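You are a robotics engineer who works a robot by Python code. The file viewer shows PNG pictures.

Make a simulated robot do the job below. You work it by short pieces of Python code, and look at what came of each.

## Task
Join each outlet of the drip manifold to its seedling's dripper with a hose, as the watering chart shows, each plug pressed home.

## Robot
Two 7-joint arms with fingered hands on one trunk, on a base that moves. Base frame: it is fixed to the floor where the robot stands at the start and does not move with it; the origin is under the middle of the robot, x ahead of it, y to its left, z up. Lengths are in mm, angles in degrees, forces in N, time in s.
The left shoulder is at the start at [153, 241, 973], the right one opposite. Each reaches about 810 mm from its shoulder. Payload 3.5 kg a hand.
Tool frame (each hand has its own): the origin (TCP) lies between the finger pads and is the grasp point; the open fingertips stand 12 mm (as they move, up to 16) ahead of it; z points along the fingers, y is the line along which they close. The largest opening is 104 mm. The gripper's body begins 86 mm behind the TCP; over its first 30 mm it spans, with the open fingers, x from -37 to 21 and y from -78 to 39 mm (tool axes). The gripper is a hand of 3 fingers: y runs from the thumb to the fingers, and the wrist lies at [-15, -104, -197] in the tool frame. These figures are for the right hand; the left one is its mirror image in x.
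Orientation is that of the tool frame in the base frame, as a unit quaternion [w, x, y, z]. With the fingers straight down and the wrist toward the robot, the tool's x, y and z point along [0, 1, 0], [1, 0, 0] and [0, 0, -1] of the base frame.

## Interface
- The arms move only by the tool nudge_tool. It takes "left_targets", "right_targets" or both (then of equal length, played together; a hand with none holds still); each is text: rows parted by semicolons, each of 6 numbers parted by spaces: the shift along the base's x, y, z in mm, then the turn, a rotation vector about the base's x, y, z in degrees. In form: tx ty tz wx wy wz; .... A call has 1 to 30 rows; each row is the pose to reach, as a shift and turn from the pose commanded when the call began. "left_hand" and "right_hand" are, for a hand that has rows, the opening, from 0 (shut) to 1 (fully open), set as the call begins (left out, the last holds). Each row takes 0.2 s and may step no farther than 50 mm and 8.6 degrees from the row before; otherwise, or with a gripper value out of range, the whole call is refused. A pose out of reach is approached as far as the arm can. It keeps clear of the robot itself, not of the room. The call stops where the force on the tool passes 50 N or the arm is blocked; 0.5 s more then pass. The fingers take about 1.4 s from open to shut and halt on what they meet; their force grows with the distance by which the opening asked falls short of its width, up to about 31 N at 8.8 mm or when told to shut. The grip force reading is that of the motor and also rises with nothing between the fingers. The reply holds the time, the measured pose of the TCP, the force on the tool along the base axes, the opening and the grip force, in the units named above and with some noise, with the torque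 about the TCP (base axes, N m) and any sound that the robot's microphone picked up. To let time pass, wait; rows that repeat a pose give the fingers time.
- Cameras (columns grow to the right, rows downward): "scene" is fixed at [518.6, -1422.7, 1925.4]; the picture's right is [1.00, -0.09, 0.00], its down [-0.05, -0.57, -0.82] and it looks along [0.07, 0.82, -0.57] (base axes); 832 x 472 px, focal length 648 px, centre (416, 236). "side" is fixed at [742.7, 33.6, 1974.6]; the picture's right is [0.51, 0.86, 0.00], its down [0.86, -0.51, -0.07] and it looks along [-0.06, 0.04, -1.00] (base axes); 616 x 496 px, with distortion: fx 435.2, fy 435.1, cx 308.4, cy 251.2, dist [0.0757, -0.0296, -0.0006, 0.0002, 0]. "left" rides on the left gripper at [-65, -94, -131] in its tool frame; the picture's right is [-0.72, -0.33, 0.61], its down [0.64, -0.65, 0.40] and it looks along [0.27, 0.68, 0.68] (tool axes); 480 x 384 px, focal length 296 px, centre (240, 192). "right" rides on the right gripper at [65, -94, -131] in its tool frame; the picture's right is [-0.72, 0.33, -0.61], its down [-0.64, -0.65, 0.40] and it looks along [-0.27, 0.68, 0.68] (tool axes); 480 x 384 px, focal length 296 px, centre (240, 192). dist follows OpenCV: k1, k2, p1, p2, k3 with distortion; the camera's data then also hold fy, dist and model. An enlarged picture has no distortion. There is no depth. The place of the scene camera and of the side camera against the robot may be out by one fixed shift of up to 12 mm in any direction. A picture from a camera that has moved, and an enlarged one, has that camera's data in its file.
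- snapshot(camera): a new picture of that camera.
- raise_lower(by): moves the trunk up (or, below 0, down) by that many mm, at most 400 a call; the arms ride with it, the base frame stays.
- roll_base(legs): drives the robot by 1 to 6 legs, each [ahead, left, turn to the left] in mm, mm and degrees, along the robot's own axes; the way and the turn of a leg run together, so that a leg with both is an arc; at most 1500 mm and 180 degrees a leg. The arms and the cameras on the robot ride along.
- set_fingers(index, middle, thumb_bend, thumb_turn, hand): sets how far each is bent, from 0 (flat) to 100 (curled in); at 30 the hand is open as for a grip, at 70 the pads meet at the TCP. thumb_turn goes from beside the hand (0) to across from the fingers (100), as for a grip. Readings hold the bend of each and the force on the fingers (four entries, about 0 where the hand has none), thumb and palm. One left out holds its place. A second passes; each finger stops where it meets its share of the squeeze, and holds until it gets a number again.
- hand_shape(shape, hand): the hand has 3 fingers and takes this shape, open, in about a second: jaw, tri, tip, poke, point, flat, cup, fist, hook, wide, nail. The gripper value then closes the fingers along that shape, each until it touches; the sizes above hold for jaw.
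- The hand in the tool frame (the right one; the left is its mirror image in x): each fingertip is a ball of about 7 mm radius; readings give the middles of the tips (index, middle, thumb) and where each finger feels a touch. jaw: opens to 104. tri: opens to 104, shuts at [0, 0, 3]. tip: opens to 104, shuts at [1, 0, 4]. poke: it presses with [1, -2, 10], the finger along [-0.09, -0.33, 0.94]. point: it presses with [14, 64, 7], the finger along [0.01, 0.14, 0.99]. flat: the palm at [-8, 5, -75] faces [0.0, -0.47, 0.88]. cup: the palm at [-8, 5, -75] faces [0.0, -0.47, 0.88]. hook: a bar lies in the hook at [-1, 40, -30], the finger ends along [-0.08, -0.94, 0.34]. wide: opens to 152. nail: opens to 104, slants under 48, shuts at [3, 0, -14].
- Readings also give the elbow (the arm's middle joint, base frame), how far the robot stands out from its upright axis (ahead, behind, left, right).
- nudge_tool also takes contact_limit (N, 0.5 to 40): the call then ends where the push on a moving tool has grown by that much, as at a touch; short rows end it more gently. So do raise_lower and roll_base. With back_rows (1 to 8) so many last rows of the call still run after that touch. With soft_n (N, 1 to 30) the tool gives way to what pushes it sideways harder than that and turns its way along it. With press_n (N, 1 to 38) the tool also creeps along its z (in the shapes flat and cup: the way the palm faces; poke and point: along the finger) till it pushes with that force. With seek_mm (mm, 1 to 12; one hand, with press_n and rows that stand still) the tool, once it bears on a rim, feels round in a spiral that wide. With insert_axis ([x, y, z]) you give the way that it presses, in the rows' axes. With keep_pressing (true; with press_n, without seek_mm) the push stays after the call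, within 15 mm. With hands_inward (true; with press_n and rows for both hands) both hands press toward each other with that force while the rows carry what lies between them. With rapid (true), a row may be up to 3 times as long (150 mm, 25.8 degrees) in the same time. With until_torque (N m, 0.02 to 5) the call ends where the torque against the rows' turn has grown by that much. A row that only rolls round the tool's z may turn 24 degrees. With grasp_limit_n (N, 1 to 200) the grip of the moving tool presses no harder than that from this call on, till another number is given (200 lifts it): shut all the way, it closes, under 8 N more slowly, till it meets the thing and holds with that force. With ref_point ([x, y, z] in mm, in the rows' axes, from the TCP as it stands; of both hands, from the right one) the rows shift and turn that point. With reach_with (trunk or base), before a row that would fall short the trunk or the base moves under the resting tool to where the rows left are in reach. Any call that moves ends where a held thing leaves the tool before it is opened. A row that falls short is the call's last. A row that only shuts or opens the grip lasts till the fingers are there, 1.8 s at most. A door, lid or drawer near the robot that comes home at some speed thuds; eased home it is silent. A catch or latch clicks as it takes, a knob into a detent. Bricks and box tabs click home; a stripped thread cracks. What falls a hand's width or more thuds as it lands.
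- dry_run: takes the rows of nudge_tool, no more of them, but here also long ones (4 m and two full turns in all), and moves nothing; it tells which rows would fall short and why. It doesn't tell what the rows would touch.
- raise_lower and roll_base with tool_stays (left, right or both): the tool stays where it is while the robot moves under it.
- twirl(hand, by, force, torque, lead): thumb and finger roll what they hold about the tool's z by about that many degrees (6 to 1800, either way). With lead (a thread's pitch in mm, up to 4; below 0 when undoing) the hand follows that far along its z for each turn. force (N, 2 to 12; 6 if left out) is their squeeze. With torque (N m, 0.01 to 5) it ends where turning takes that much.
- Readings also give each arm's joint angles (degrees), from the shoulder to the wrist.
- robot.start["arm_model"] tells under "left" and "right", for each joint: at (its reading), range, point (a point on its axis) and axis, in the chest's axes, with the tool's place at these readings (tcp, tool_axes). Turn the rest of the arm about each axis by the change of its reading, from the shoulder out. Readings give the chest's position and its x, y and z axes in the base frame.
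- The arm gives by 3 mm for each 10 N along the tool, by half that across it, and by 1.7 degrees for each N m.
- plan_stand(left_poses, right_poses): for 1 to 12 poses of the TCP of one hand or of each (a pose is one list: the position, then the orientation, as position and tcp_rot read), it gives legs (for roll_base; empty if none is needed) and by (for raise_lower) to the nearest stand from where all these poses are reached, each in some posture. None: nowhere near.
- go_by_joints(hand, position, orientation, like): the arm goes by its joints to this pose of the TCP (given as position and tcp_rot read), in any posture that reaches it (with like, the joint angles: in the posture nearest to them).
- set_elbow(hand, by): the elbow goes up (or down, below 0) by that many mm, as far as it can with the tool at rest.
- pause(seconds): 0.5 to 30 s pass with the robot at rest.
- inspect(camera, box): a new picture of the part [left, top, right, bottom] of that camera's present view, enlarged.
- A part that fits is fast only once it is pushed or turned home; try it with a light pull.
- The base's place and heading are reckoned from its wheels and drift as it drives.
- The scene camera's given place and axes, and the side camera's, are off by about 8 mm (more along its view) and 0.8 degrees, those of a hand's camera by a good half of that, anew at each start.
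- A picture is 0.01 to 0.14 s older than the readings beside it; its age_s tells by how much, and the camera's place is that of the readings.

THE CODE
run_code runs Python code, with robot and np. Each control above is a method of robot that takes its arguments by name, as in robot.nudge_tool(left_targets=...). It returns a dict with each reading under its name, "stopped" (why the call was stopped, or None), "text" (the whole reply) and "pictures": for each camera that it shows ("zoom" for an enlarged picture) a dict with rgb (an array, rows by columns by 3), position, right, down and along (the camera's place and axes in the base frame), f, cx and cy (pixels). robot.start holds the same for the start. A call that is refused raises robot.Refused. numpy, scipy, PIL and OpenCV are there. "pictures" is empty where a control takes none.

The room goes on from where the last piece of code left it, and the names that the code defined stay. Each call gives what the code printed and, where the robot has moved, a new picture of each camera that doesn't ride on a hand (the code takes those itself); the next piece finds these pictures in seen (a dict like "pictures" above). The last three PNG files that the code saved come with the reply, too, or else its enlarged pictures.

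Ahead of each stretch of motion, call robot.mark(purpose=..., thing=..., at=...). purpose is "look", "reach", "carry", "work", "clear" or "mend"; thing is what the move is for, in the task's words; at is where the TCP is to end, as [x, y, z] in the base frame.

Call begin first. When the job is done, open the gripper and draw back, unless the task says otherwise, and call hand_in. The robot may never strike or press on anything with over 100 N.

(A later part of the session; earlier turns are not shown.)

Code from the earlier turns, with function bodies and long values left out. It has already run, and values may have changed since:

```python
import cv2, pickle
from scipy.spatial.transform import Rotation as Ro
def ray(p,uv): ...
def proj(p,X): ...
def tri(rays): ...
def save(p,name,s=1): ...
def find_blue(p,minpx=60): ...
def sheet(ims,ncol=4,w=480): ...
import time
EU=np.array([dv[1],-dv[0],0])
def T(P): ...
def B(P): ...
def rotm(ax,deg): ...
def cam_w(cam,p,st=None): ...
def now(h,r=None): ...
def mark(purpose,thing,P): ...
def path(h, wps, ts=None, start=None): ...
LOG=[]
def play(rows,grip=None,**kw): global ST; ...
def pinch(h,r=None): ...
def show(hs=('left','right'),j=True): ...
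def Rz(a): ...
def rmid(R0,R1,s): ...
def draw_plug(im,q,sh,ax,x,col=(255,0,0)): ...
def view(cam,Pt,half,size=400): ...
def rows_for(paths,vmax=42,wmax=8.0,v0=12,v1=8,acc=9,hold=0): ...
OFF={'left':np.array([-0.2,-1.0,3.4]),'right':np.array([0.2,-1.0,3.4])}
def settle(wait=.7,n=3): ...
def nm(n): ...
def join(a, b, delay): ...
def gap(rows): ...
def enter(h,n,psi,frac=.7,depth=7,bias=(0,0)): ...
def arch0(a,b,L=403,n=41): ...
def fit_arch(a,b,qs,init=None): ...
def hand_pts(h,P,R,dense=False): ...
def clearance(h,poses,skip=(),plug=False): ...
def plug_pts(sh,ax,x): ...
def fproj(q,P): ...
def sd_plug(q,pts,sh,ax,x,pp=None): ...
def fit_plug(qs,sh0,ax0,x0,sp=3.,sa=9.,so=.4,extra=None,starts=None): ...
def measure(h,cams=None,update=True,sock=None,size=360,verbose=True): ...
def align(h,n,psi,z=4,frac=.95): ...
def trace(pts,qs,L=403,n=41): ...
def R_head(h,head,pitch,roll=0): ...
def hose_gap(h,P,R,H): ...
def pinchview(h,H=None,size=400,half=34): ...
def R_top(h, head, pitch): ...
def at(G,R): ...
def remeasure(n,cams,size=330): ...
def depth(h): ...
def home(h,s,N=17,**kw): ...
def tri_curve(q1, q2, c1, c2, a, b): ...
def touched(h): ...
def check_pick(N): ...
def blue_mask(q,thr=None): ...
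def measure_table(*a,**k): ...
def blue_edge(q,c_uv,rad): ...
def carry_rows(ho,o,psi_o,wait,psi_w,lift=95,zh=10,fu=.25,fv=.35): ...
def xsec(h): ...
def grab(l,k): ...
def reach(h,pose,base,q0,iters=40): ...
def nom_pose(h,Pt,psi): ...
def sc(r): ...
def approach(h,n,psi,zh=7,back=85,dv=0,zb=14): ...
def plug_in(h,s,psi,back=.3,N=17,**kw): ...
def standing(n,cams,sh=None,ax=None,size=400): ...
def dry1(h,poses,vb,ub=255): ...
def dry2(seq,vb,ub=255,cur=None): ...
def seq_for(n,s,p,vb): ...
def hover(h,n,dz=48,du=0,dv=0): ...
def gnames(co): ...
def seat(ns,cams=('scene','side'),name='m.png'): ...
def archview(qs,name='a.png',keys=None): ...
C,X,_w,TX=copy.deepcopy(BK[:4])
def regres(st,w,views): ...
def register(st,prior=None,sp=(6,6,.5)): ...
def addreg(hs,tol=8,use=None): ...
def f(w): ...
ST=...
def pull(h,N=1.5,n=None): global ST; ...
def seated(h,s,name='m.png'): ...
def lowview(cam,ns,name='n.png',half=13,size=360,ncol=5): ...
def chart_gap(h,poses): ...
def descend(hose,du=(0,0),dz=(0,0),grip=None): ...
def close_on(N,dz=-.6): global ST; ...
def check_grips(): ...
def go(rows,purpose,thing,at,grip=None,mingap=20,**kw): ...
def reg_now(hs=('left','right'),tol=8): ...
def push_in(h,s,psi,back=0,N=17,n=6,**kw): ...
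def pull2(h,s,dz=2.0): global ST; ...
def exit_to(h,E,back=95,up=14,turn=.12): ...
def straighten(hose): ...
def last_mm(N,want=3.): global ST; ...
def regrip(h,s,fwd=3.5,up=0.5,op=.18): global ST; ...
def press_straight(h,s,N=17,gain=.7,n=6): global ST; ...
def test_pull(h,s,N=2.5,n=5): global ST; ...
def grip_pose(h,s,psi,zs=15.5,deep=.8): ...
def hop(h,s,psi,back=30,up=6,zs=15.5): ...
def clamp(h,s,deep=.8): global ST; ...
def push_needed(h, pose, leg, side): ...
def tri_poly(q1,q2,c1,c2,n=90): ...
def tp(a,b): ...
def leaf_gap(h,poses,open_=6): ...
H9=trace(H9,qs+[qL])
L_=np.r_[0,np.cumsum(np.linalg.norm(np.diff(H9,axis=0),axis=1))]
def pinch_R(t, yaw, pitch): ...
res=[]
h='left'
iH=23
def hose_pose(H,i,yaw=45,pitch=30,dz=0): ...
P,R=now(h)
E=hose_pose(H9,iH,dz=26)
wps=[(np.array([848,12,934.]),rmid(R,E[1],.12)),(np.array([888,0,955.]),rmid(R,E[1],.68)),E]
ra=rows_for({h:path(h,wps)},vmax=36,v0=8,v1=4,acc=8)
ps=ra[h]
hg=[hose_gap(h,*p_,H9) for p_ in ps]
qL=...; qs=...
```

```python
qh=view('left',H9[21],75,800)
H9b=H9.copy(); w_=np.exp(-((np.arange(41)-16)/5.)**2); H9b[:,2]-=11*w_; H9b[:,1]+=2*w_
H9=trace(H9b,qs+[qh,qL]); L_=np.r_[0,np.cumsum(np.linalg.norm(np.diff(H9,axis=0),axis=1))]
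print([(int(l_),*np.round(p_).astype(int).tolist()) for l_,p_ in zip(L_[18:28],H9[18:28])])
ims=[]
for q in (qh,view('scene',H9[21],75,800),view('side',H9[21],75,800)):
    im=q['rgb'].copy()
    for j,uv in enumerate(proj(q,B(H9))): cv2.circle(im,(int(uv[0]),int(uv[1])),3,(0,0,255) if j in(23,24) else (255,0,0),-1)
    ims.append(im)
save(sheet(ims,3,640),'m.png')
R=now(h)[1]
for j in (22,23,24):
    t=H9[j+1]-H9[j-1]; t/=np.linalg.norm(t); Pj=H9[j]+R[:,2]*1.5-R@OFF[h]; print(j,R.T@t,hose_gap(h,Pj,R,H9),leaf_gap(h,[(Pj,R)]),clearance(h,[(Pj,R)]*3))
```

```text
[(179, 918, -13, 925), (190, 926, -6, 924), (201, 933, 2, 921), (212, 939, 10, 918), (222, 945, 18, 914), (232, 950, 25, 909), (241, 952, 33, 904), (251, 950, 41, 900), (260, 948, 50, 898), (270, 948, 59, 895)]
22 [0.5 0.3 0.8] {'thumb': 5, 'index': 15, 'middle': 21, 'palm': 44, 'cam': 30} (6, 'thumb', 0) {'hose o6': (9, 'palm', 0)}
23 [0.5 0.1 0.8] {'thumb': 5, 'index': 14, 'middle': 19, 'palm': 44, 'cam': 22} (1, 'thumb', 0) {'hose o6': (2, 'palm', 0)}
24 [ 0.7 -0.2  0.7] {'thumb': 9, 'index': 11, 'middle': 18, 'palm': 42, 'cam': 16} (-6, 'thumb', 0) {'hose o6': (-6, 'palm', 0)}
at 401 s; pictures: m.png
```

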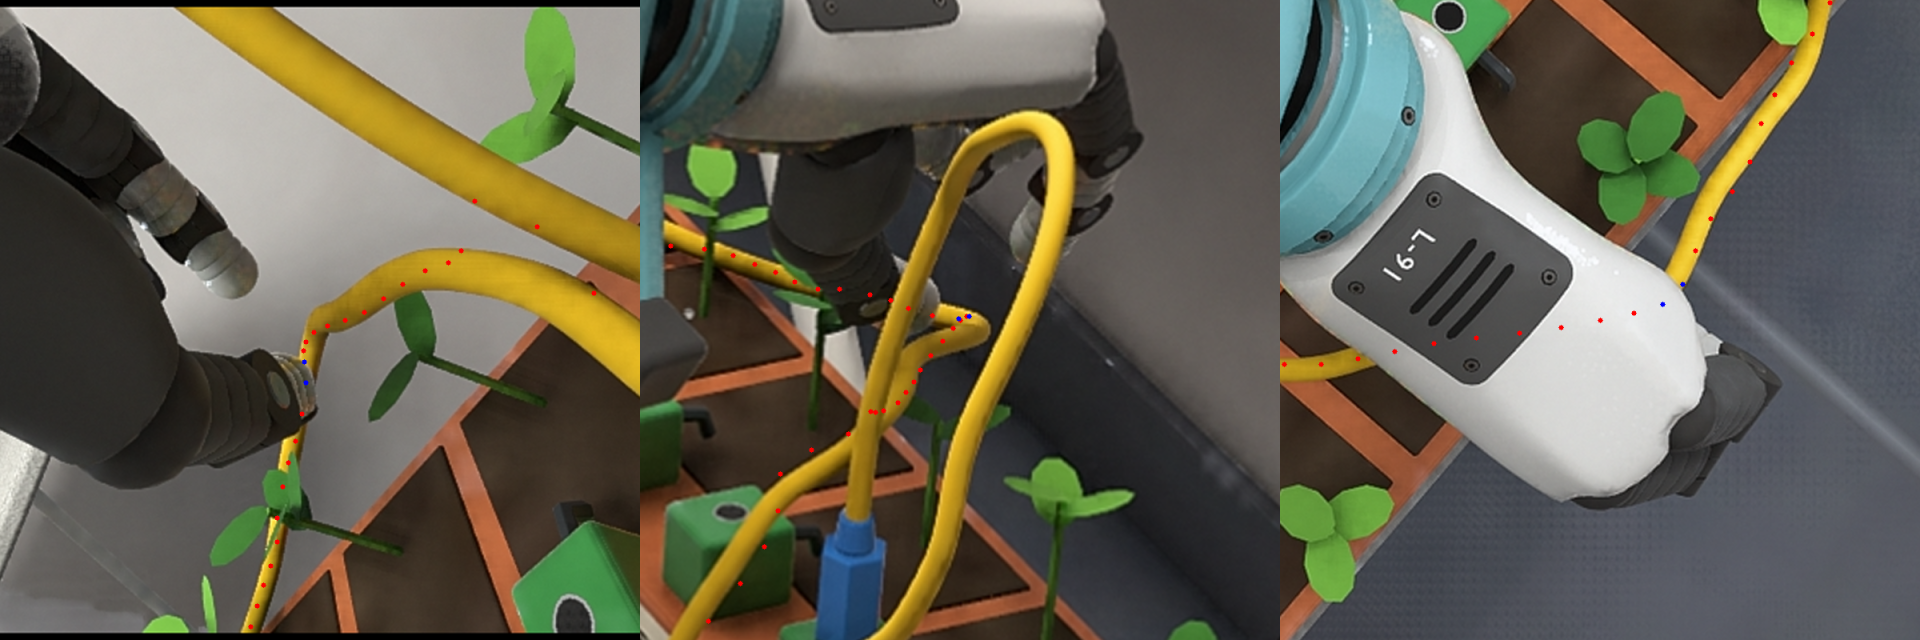

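```python
P,R=now(h); G=np.array([949,20.3,909.])+R[:,2]*1.0; Pn=G-R@OFF[h]
ra=rows_for({h:path(h,[(Pn,R)])},vmax=12,v0=7,v1=3,acc=4)
mark('mend','the loose hose 9, to lift its plug off the tray',Pn); play(ra); settle(.5); show((h,)); print(ST.get(h+'_touch'))
ims,qp_=pinchview(h,None,size=600,half=34); save(sheet(ims,3,600),'m.png')
```

```text
t 402.4 stopped None {}
  l pinch [948.7  21.7 907.5] F [-0.4  0.8 -0.3] w 21.2 g 0.0 tips [[0.1, 16.9, 4.0], [1.0, -18.1, 3.3]] q [63, 19, -68, 69, -1, -63, 54]
None
at 402 s; pictures: scene, side, m.png
```

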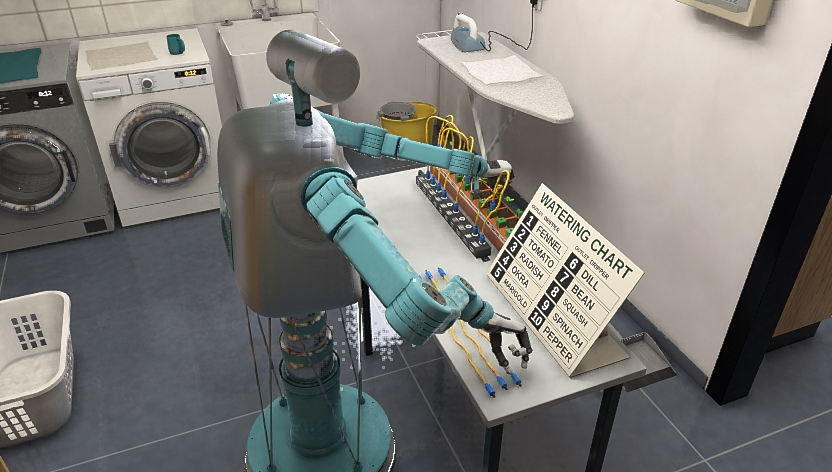

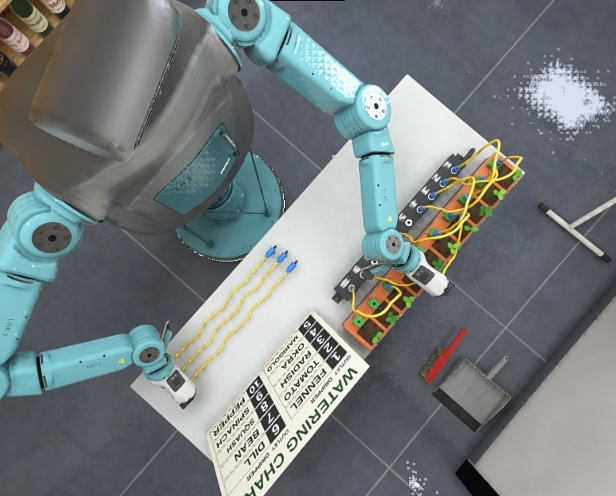

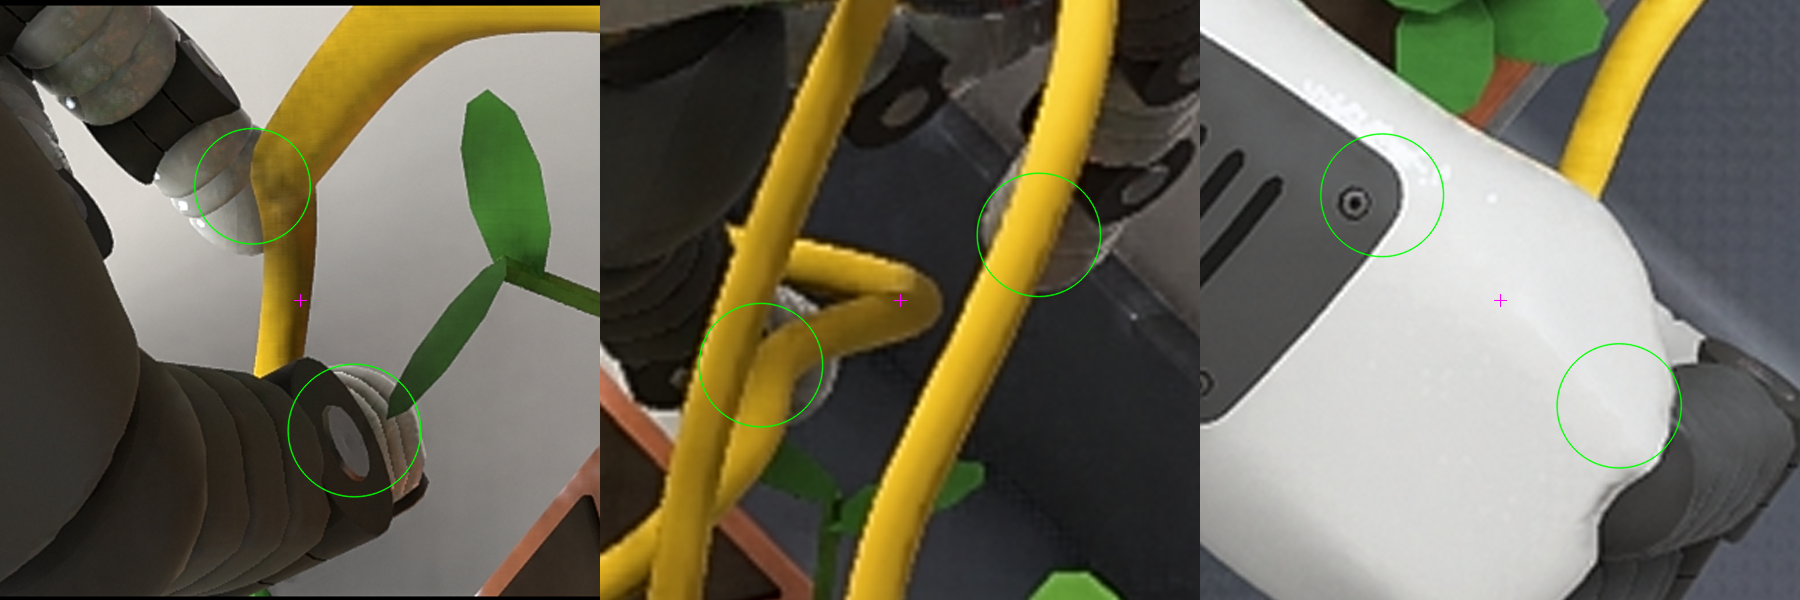

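```python
ST=robot.nudge_tool(left_targets='0 0 0 0 0 0',left_hand=0); LOG.append(ST['text']); settle(.3); show((h,)); print(ST.get(h+'_touch'),ST[h+'_finger forces'])
ims,qp_=pinchview(h,None,size=600,half=34); save(sheet(ims,3,600),'m.png')
for l in LOG:
    t_=float(grab(l,'time_s'))
    if 160<t_<200: print(t_,grab(l,'left_grip_width'),grab(l,'left_gripper_force'),grab(l,'left_touch'),T(eval(grab(l,'left_position'))))
```

```text
t 403.9 stopped None {}
  l pinch [947.9  20.9 906.1] F [-0.3 -0.2 -0.5] w 0.0 g 30.7 tips [[-0.9, 6.5, 4.7], [0.0, -10.2, 4.4]] q [63, 19, -68, 69, -1, -63, 54]
None [0.0, 0.0, 0.0, 0.0, 0.0, 0.0]
160.3 0.0 0.0 None [862.  279.1 927.7]
164.2 18.4 0.2 None [879.4 279.6 922.4]
165.8 19.0 0.1 None [897.9 278.  913.2]
167.5 19.0 0.0 None [811.6 291.5 914.8]
172.8 19.0 0.0 None [722.1 377.  929.1]
175.8 19.0 0.2 None [828.2 312.8 901.4]
176.3 19.0 0.1 None [828.2 313.6 902.2]
180.6 0.0 10.1 None [714.1 315.6 954.8]
184.1 0.0 10.0 None [681.8 239.5 830.8]
187.3 27.6 0.1 None [730.8 330.5 861.9]
191.9 0.0 8.7 None [690.8 228.6 824.5]
194.7 42.2 0.1 None [735.4 334.1 840.9]
196.4 29.2 0.0 [-, -, [-3.8, -24.9, 11.9]] [731.1 343.4 812.4]
at 404 s; pictures: scene, side, m.png
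```

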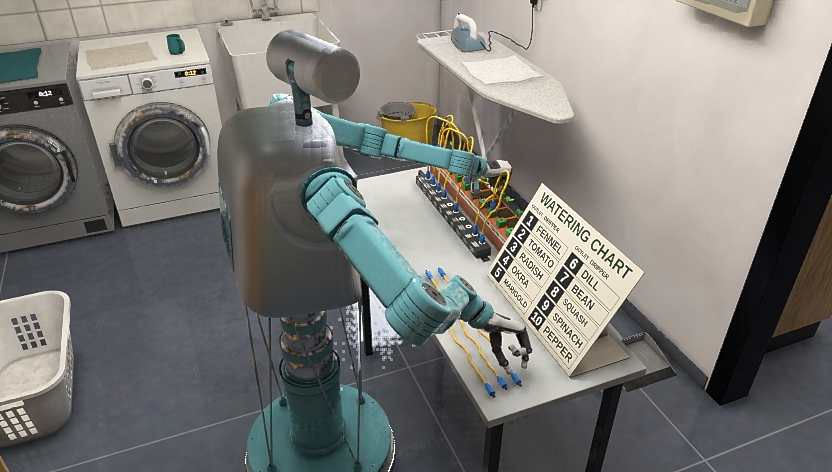

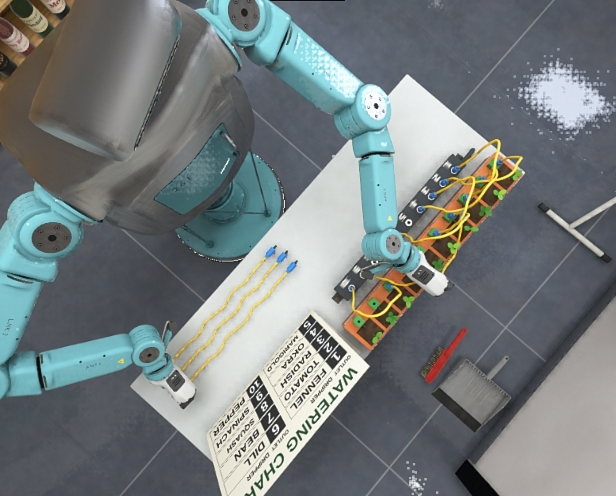

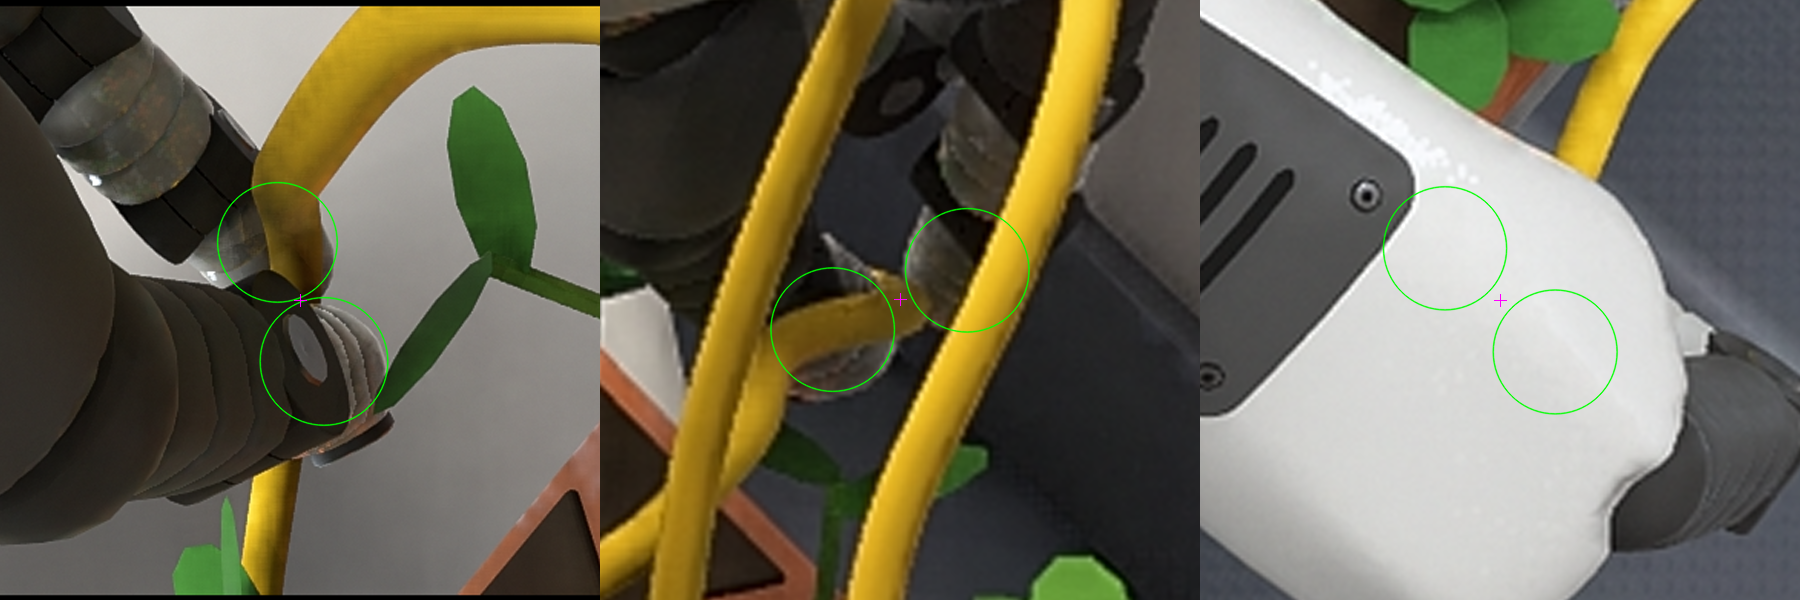

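```python
P,R=now(h); 
def atp(G,R): return np.array(G,float)-R@OFF[h],R
hax=np.array([np.cos(np.radians(-20)),np.sin(np.radians(-20)),0])   # turning about this raises the free end
R1=rotm(hax,10)@R
wps=[atp([950,18,935],R),atp([918,8,985],R1)]
ra=rows_for({h:path(h,wps)},vmax=14,v0=5,v1=4,acc=4); print(len(ra[h]),clearance(h,ra[h]),leaf_gap(h,ra[h],0))
mark('mend','lift the loose hose 9 off the tray',wps[-1][0]); play(ra); settle(1.0); show((h,)); print(ST.get('heard'))
qs=[view(c,[880,50,935],150,900) for c in ('scene','side')]; save(sheet([q['rgb'] for q in qs],2,800),'a.png')
save(robot.snapshot(camera='left')['pictures']['left'],'h.png',2)
```

```text
9 {'hose o6': (8, 'palm', 0)} (8, 'thumb', 0)
t 406.1 stopped None {}
  l pinch [916.2   8.7 986.5] F [-0.8 -0.1  0. ] w 0.0 g 30.9 tips [[-1.9, 4.4, 3.5], [0.3, -10.4, 3.2]] q [67, 21, -71, 85, -4, -81, 48]
None
at 406 s; pictures: scene, side, a.png, h.png
```

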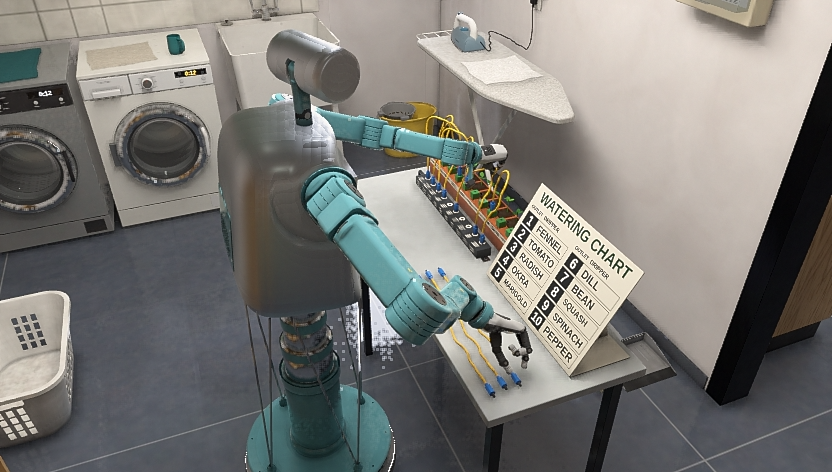

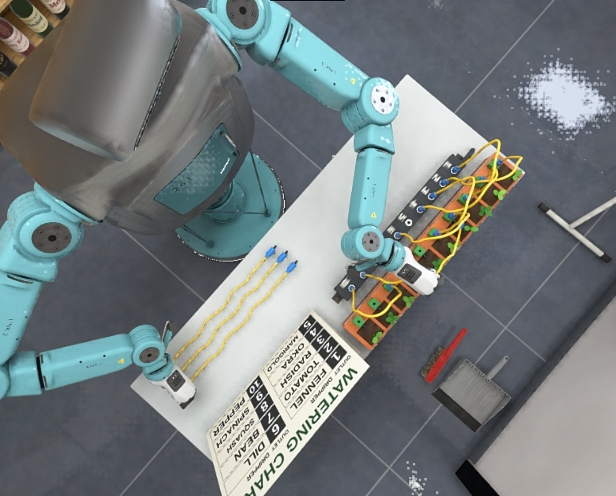

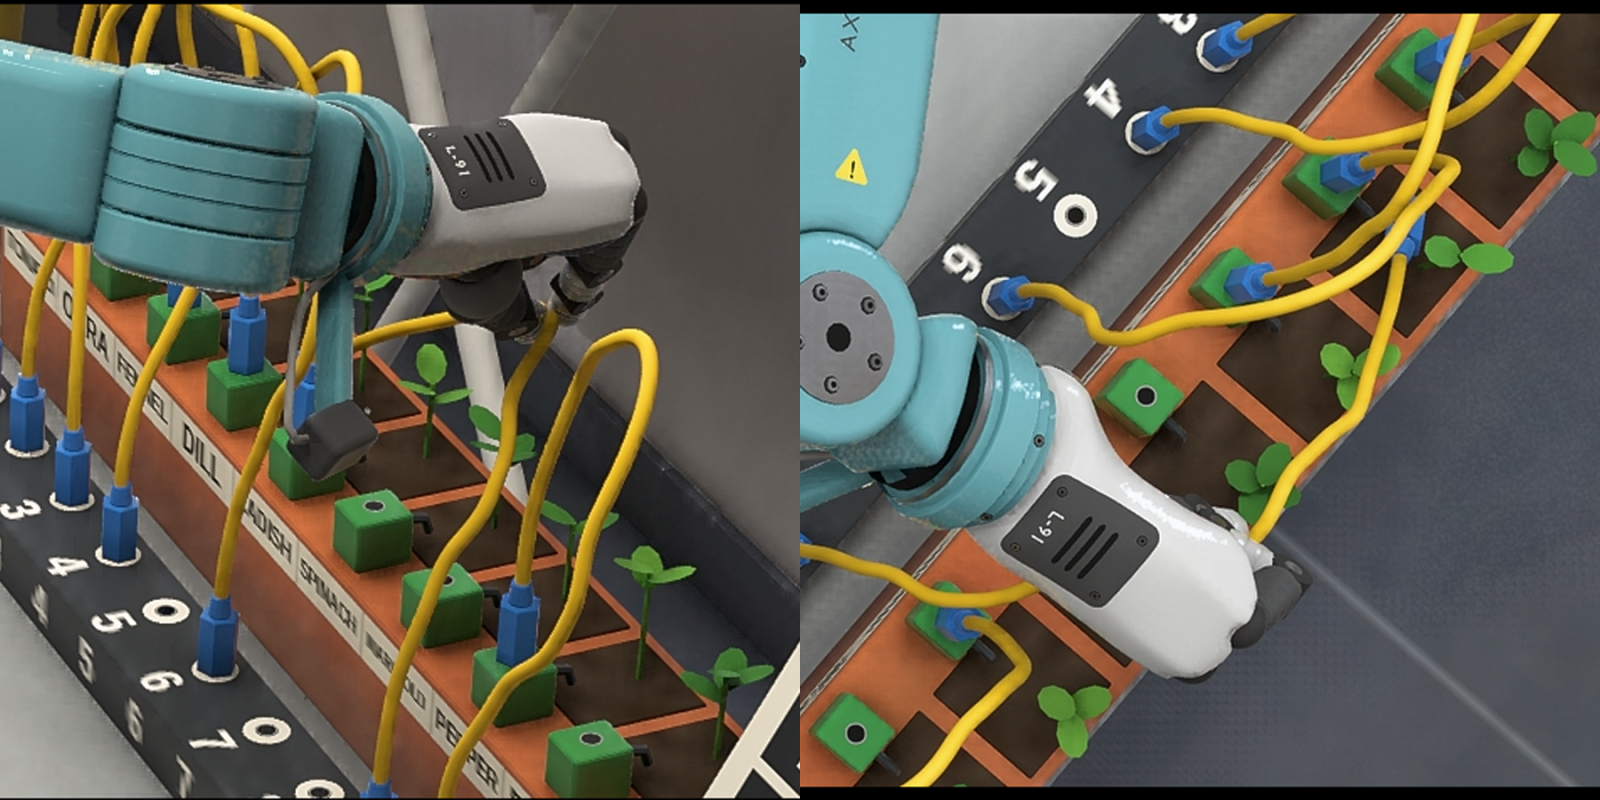

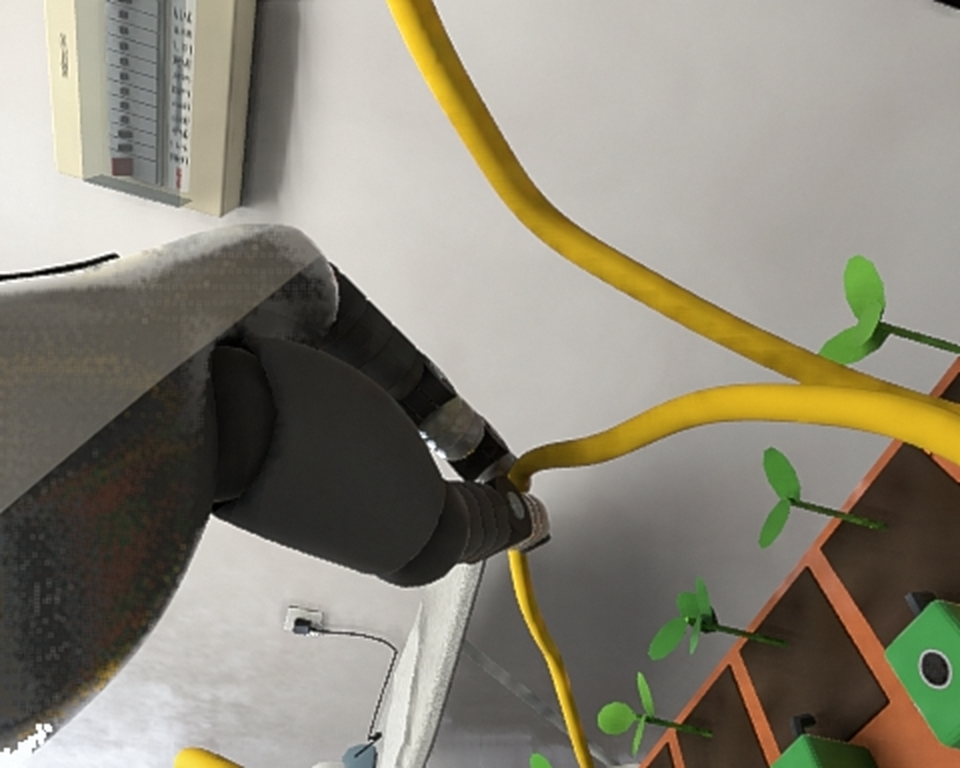

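```python
k9=900/800; P,R=now(h); G=pinch(h)
qL=cam_w('left',robot.snapshot(camera='left')['pictures']['left'])
c1=np.array([(535,312),(490,312),(445,319),(400,329),(355,341)])*k9
c2=np.array([(455,537),(480,495),(520,445),(558,410),(575,350),(595,290),(603,262)])*k9
for uv in c2:
    o_,d_=ray(qs[1],uv); best=None
    for z_ in np.arange(870,1000,.5):
        p_=o_+d_*(z_-o_[2])/d_[2]; u1=proj(qs[0],p_); e=abs(np.interp(u1[0],c1[::-1,0],c1[::-1,1],left=np.nan,right=np.nan)-u1[1])
        if e==e and (best is None or e<best[0]): best=(e,T(p_))
    print(uv/k9,best)
print('tangent',R@[.6,0,.8],R)
ims=[view(c,[890,150,905],55,600) for c in ('scene','side','right')]; save(sheet([q['rgb'] for q in ims if q is not None],3,600),'m.png')
```

```text
[455. 537.] None
[480. 495.] (np.float64(0.26482672100087257), array([917.6,  33.8, 973. ]))
[520. 445.] (np.float64(0.1759018495491773), array([919.9,  60.8, 958.5]))
[558. 410.] (np.float64(0.15766962558626574), array([924.9,  83.5, 945. ]))
[575. 350.] (np.float64(0.41297510485645716), array([918.6, 109.5, 929. ]))
[595. 290.] (np.float64(0.33065325147543945), array([913.1, 137.7, 911. ]))
[603. 262.] (np.float64(164.19660920431528), array([895.2, 125.1, 982. ]))
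tangent [ 0.3  0.9 -0.3] [[-0.1  0.9  0.4]
 [ 0.9 -0.1  0.5]
 [ 0.5  0.4 -0.8]]
at 406 s; pictures: m.png
```

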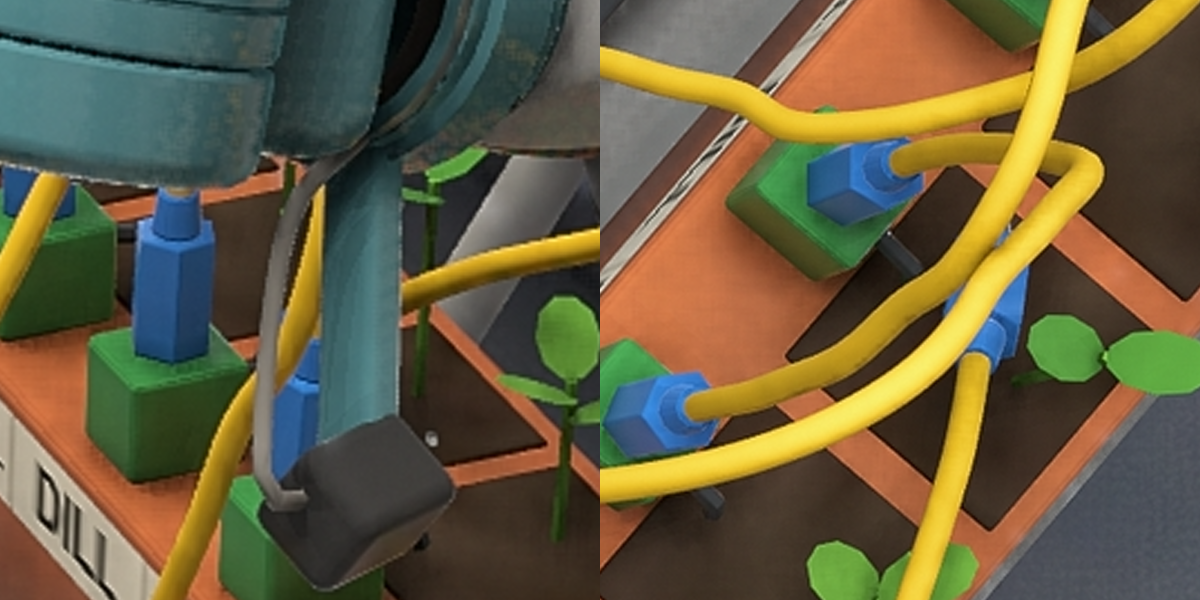

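```python
def turn(R,yaw,lift,head):
    ax=np.array([np.sin(np.radians(head)),-np.cos(np.radians(head)),0]); return Rz(yaw)@rotm(ax,lift)@R
P,R=now(h)
wps=[atp([895,-8,1020],turn(R,-8,13,88)),atp([838,-48,1050],turn(R,-25,24,88))]
ra=rows_for({h:path(h,wps)},vmax=16,wmax=4,v0=5,v1=4,acc=4); print(len(ra[h]),clearance(h,ra[h]))
if go(ra,'mend','lift the loose plug of hose 9 clear of the tray',wps[-1][0]):
    time.sleep(1); print(ST.get('heard'))
    qs=[view(c,[870,30,975],150,900) for c in ('scene','side')]; save(sheet([q['rgb'] for q in qs],2,800),'a.png')
    save(robot.snapshot(camera='left')['pictures']['left'],'h.png',2)
```

```text
12 {}
t 409.1 stopped None {}
  l pinch [ 836.5  -46.3 1046.6] F [-1.1  0.1  0.2] w 0.0 g 31.3 tips [[0.0, 3.3, 4.6], [-1.5, -11.1, 2.7]] q [72, 29, -83, 114, -9, -85, 30]
  r pinch [ 649.3 -622.8  845. ] F [-0.5  0.3  0.3] w 22.6 g 0.1 tips [[-0.3, 17.6, 4.0], [0.3, -18.3, 2.8]] q [46, 78, -83, 123, 2, -71, 64]
None
at 409 s; pictures: scene, side, a.png, h.png
```

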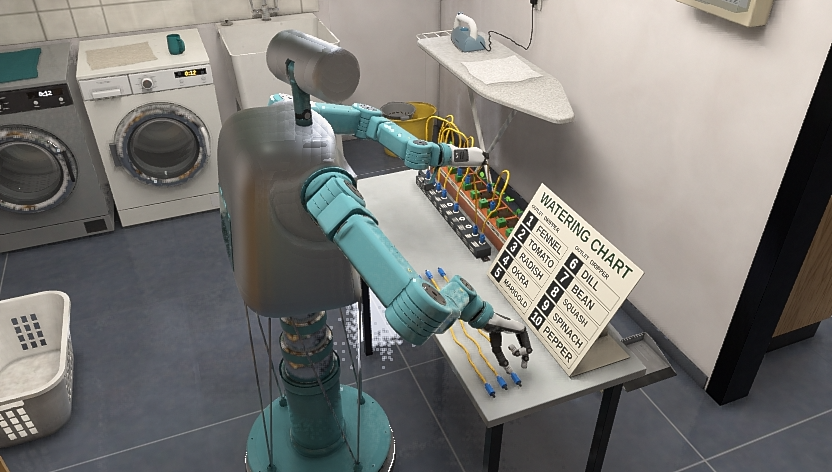

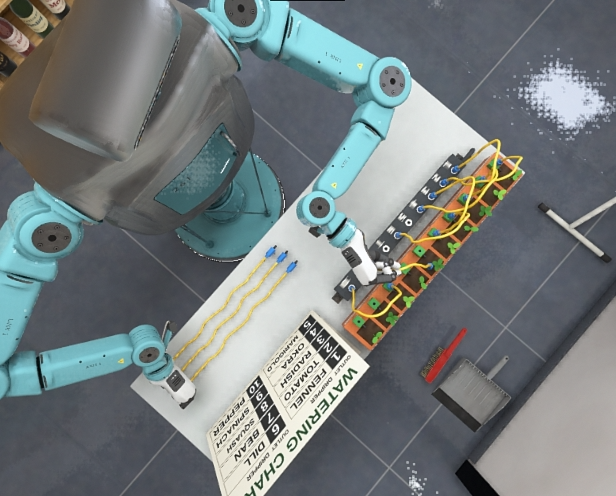

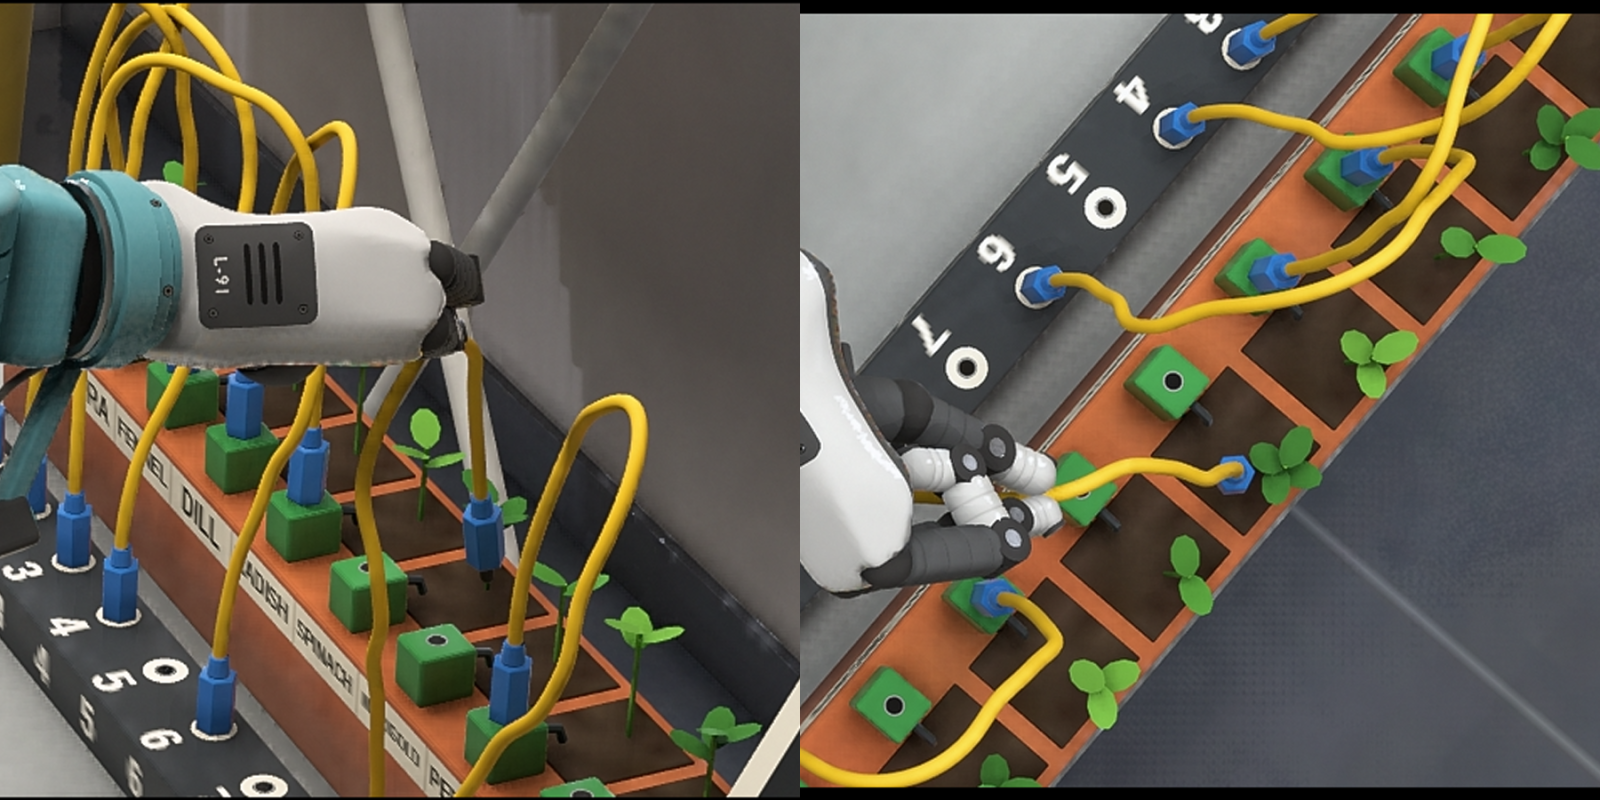

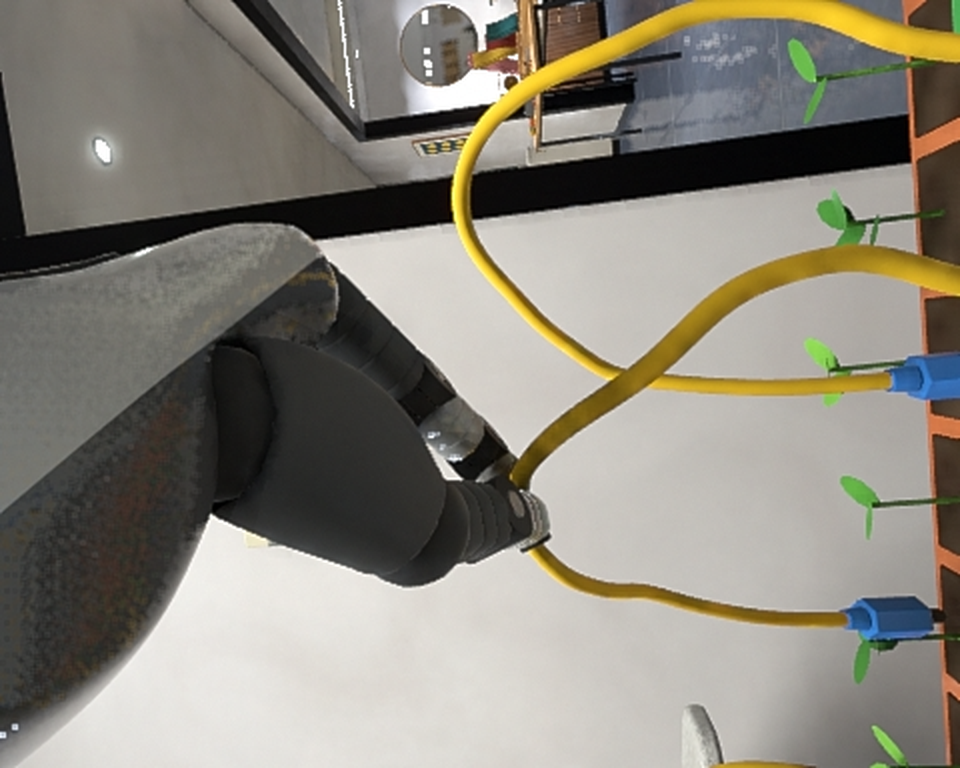

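```python
def hanging(sh,ax=(0,0,-1.),cams=('left','scene','side'),ref='d6',size=400):
    ax=np.array(ax,float); ax/=np.linalg.norm(ax); sh=np.array(sh,float)
    qs=[q for q in (view(c,sh-12*ax,32,size) for c in cams) if q is not None]
    (s,a,x),p,sd,k=fit_plug(qs,B(sh),B(ax),EU,sp=5); ims=[]
    for q in qs:
        im=q['rgb'].copy(); draw_plug(im,q,s,a,x); cv2.drawMarker(im,tuple(int(v) for v in proj(q,X[ref])),(255,0,255),cv2.MARKER_CROSS,12,1); ims.append(im)
    s,a,x=T(s),T(a),T(x); print('views',k,'shoulder',s,'tip-ref',s+11*a-TX[ref],'axis deg',np.degrees(a[:2]),'hex dir',round(np.degrees(np.arctan2(x[1],x[0]))%60),'offs',p[6:])
    save(sheet(ims,3,400),'m.png'); return s,a,x
def blob_guess(guess,half=70):
    rays=[]
    for c in ('scene','side'):
        q=view(c,guess,half,500); bl=find_blue(q); pr=proj(q,B(guess)); b=min(bl,key=lambda b:np.linalg.norm(b['uv']-pr)); rays.append(ray(q,b['uv']))
    return T(tri(rays)[0])
k9=900/800; c_=T(tri([ray(qs[0],np.array([484,535])*k9),ray(qs[1],np.array([436,474])*k9)])[0]); print(c_)
HP=hanging(c_-[0,0,13])
print(now('left')[1],pinch('left'))
```

```text
[911.1  32.3 906.4]
  cost 73 rivals [(53, 1.2), (53, 1.2)]
views 3 shoulder [913.   35.6 894.1] tip-ref [ 44.8 -10.4  -9.2] axis deg [10.6  6.8] hex dir 48 offs [ 0.2 -1.8 -0.9 -0.2  0.8 -1. ]
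[[ 0.2  0.7  0.7]
 [ 0.6 -0.6  0.5]
 [ 0.8  0.3 -0.5]] [ 836.5  -46.3 1046.6]
at 409 s; pictures: m.png
```

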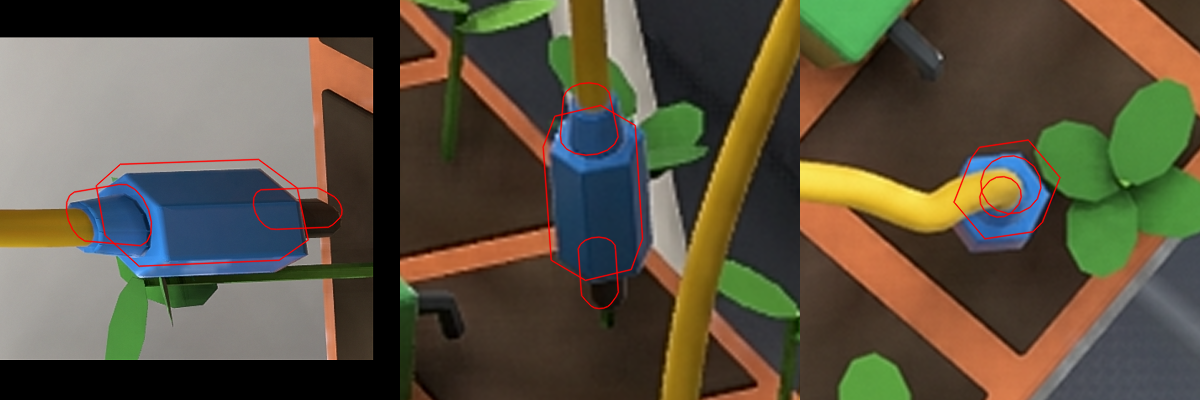

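```python
P,R=now(h); G=pinch(h); tipw=HP[0]+11*HP[1]; tl=R.T@(tipw-P)
Rn=Rz(14)@R; tgt=TX['d6']+[0,0,8]
wps=[(tipw+[-4,2,15]-rmid(R,Rn,.15)@tl,rmid(R,Rn,.15)),(tgt-Rn@tl,Rn)]
print(wps[-1][0]+Rn@OFF[h], np.linalg.norm(wps[-1][0]+Rn@OFF[h]-TX['o9']-[0,0,32]))
ra=rows_for({h:path(h,wps)},vmax=6,wmax=2,v0=3,v1=1.5,acc=1.2); print(len(ra[h]),clearance(h,ra[h]))
if go(ra,'mend','hang the loose plug over the SPINACH dripper',wps[-1][0]):
    time.sleep(1.2); HP=hanging(tgt-11*(Rz(14)@HP[1]),Rz(14)@HP[1])
    save(robot.snapshot(camera='left')['pictures']['left'],'h.png',2)
```

```text
[ 816.5  -53.6 1065.3] 205.6565271720457
11 {}
t 411.6 stopped None {}
  l pinch [ 814.7  -53.1 1063.8] F [ 0.7  0.1 -1.3] w 0.0 g 31.8 tips [[0.0, 3.3, 4.6], [-1.5, -11.1, 2.7]] q [73, 19, -82, 110, -11, -105, 30]
  r pinch [ 649.4 -622.7  844.9] F [ 0.  -0.9 -0.1] w 22.6 g 0.1 tips [[-0.3, 17.6, 4.0], [0.3, -18.3, 2.8]] q [46, 78, -83, 123, 1, -71, 64]
  cost 80 rivals [(9, 2.0), (56, 0.9)]
views 3 shoulder [873.9  53.5 919. ] tip-ref [ 6.1  9.  16. ] axis deg [12.7 14. ] hex dir 24 offs [ 0.3 -1.8 -0.6 -0.3  0.3 -1.2]
at 413 s; pictures: scene, side, m.png, h.png
```

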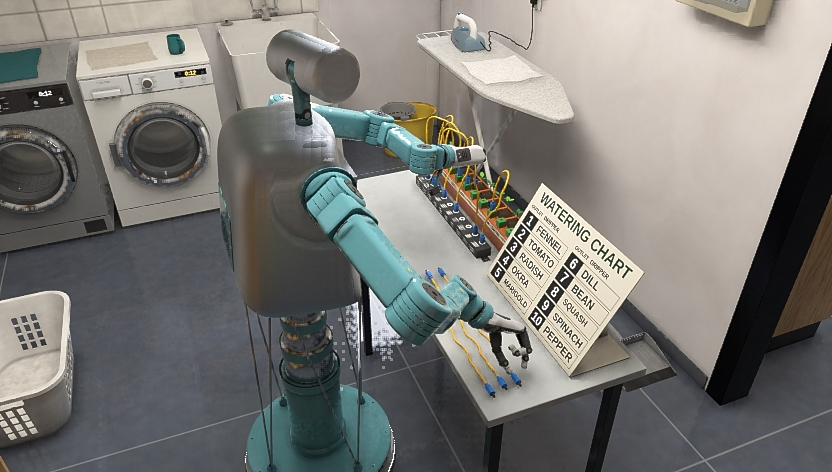

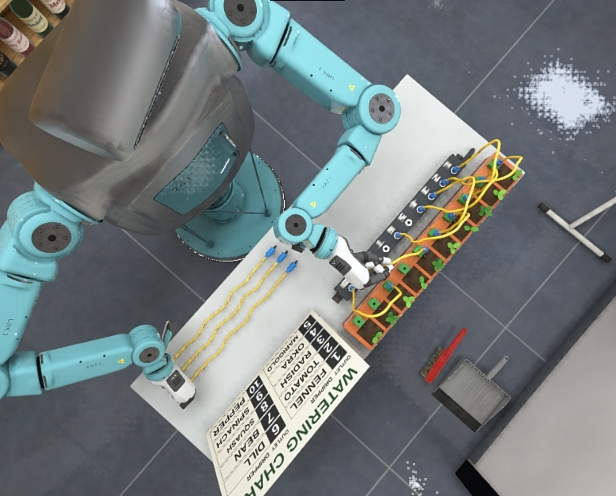

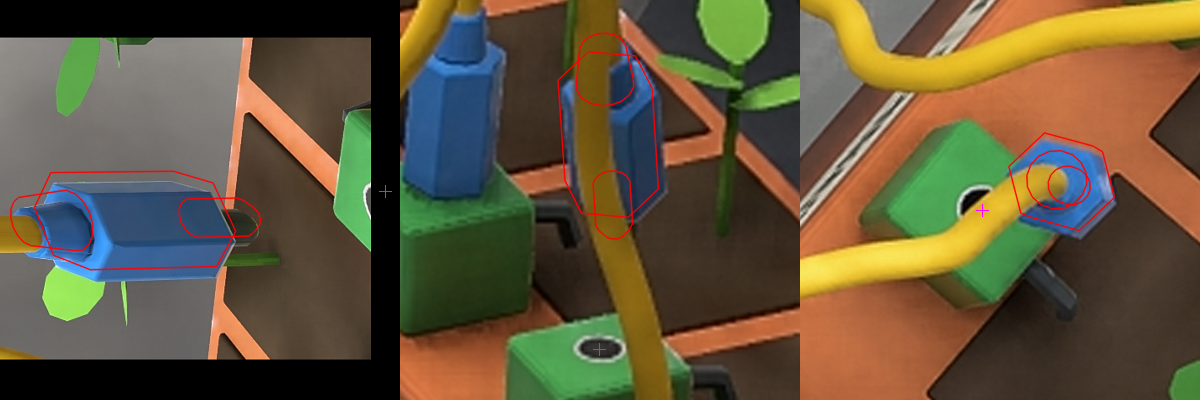

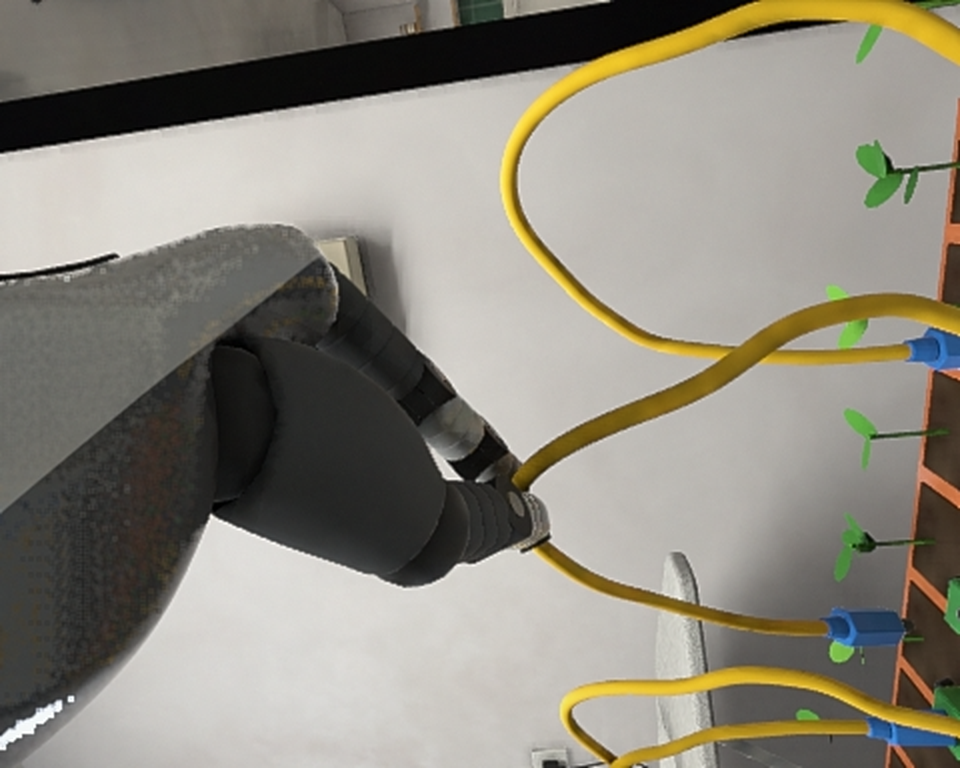

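```python
P,R=now(h); d=np.array([-3.5,-5,-7.5])
ra=rows_for({h:path(h,[(P+d,R)])},vmax=3,v0=1.5,v1=1,acc=1); print(len(ra[h]))
mark('mend','hang the loose plug over the SPINACH dripper',P+d); play(ra); settle(1.5); show((h,),False)
HP=hanging(TX['d6']+[-2,-2,15],(.17,.2,-1),cams=('scene','side'))
ims=[]
for c in ('left','scene','side'):
    q=view(c,TX['d6']+[0,0,8],24,500); im=q['rgb'].copy(); draw_plug(im,q,B(HP[0]),B(HP[1]),B(HP[2])); cv2.drawMarker(im,tuple(int(v) for v in proj(q,X['d6'])),(255,0,255),cv2.MARKER_CROSS,12,1); ims.append(im)
save(sheet(ims,3,500),'m.png')
```

```text
5
t 414.1 stopped None {}
  l pinch [ 811.4  -58.6 1056.7] F [-0.4  0.7  0. ] w 0.0 g 30.7 tips [[0.0, 3.3, 4.6], [-1.5, -11.1, 2.7]]
  cost 59 rivals [(6, 5.3), (7, 5.2)]
views 2 shoulder [869.1  50.5 913.5] tip-ref [ 1.1  6.4 10.7] axis deg [11.9 16.6] hex dir 27 offs [ 0.1  0.  -0.  -0.1]
at 414 s; pictures: scene, side, m.png
```

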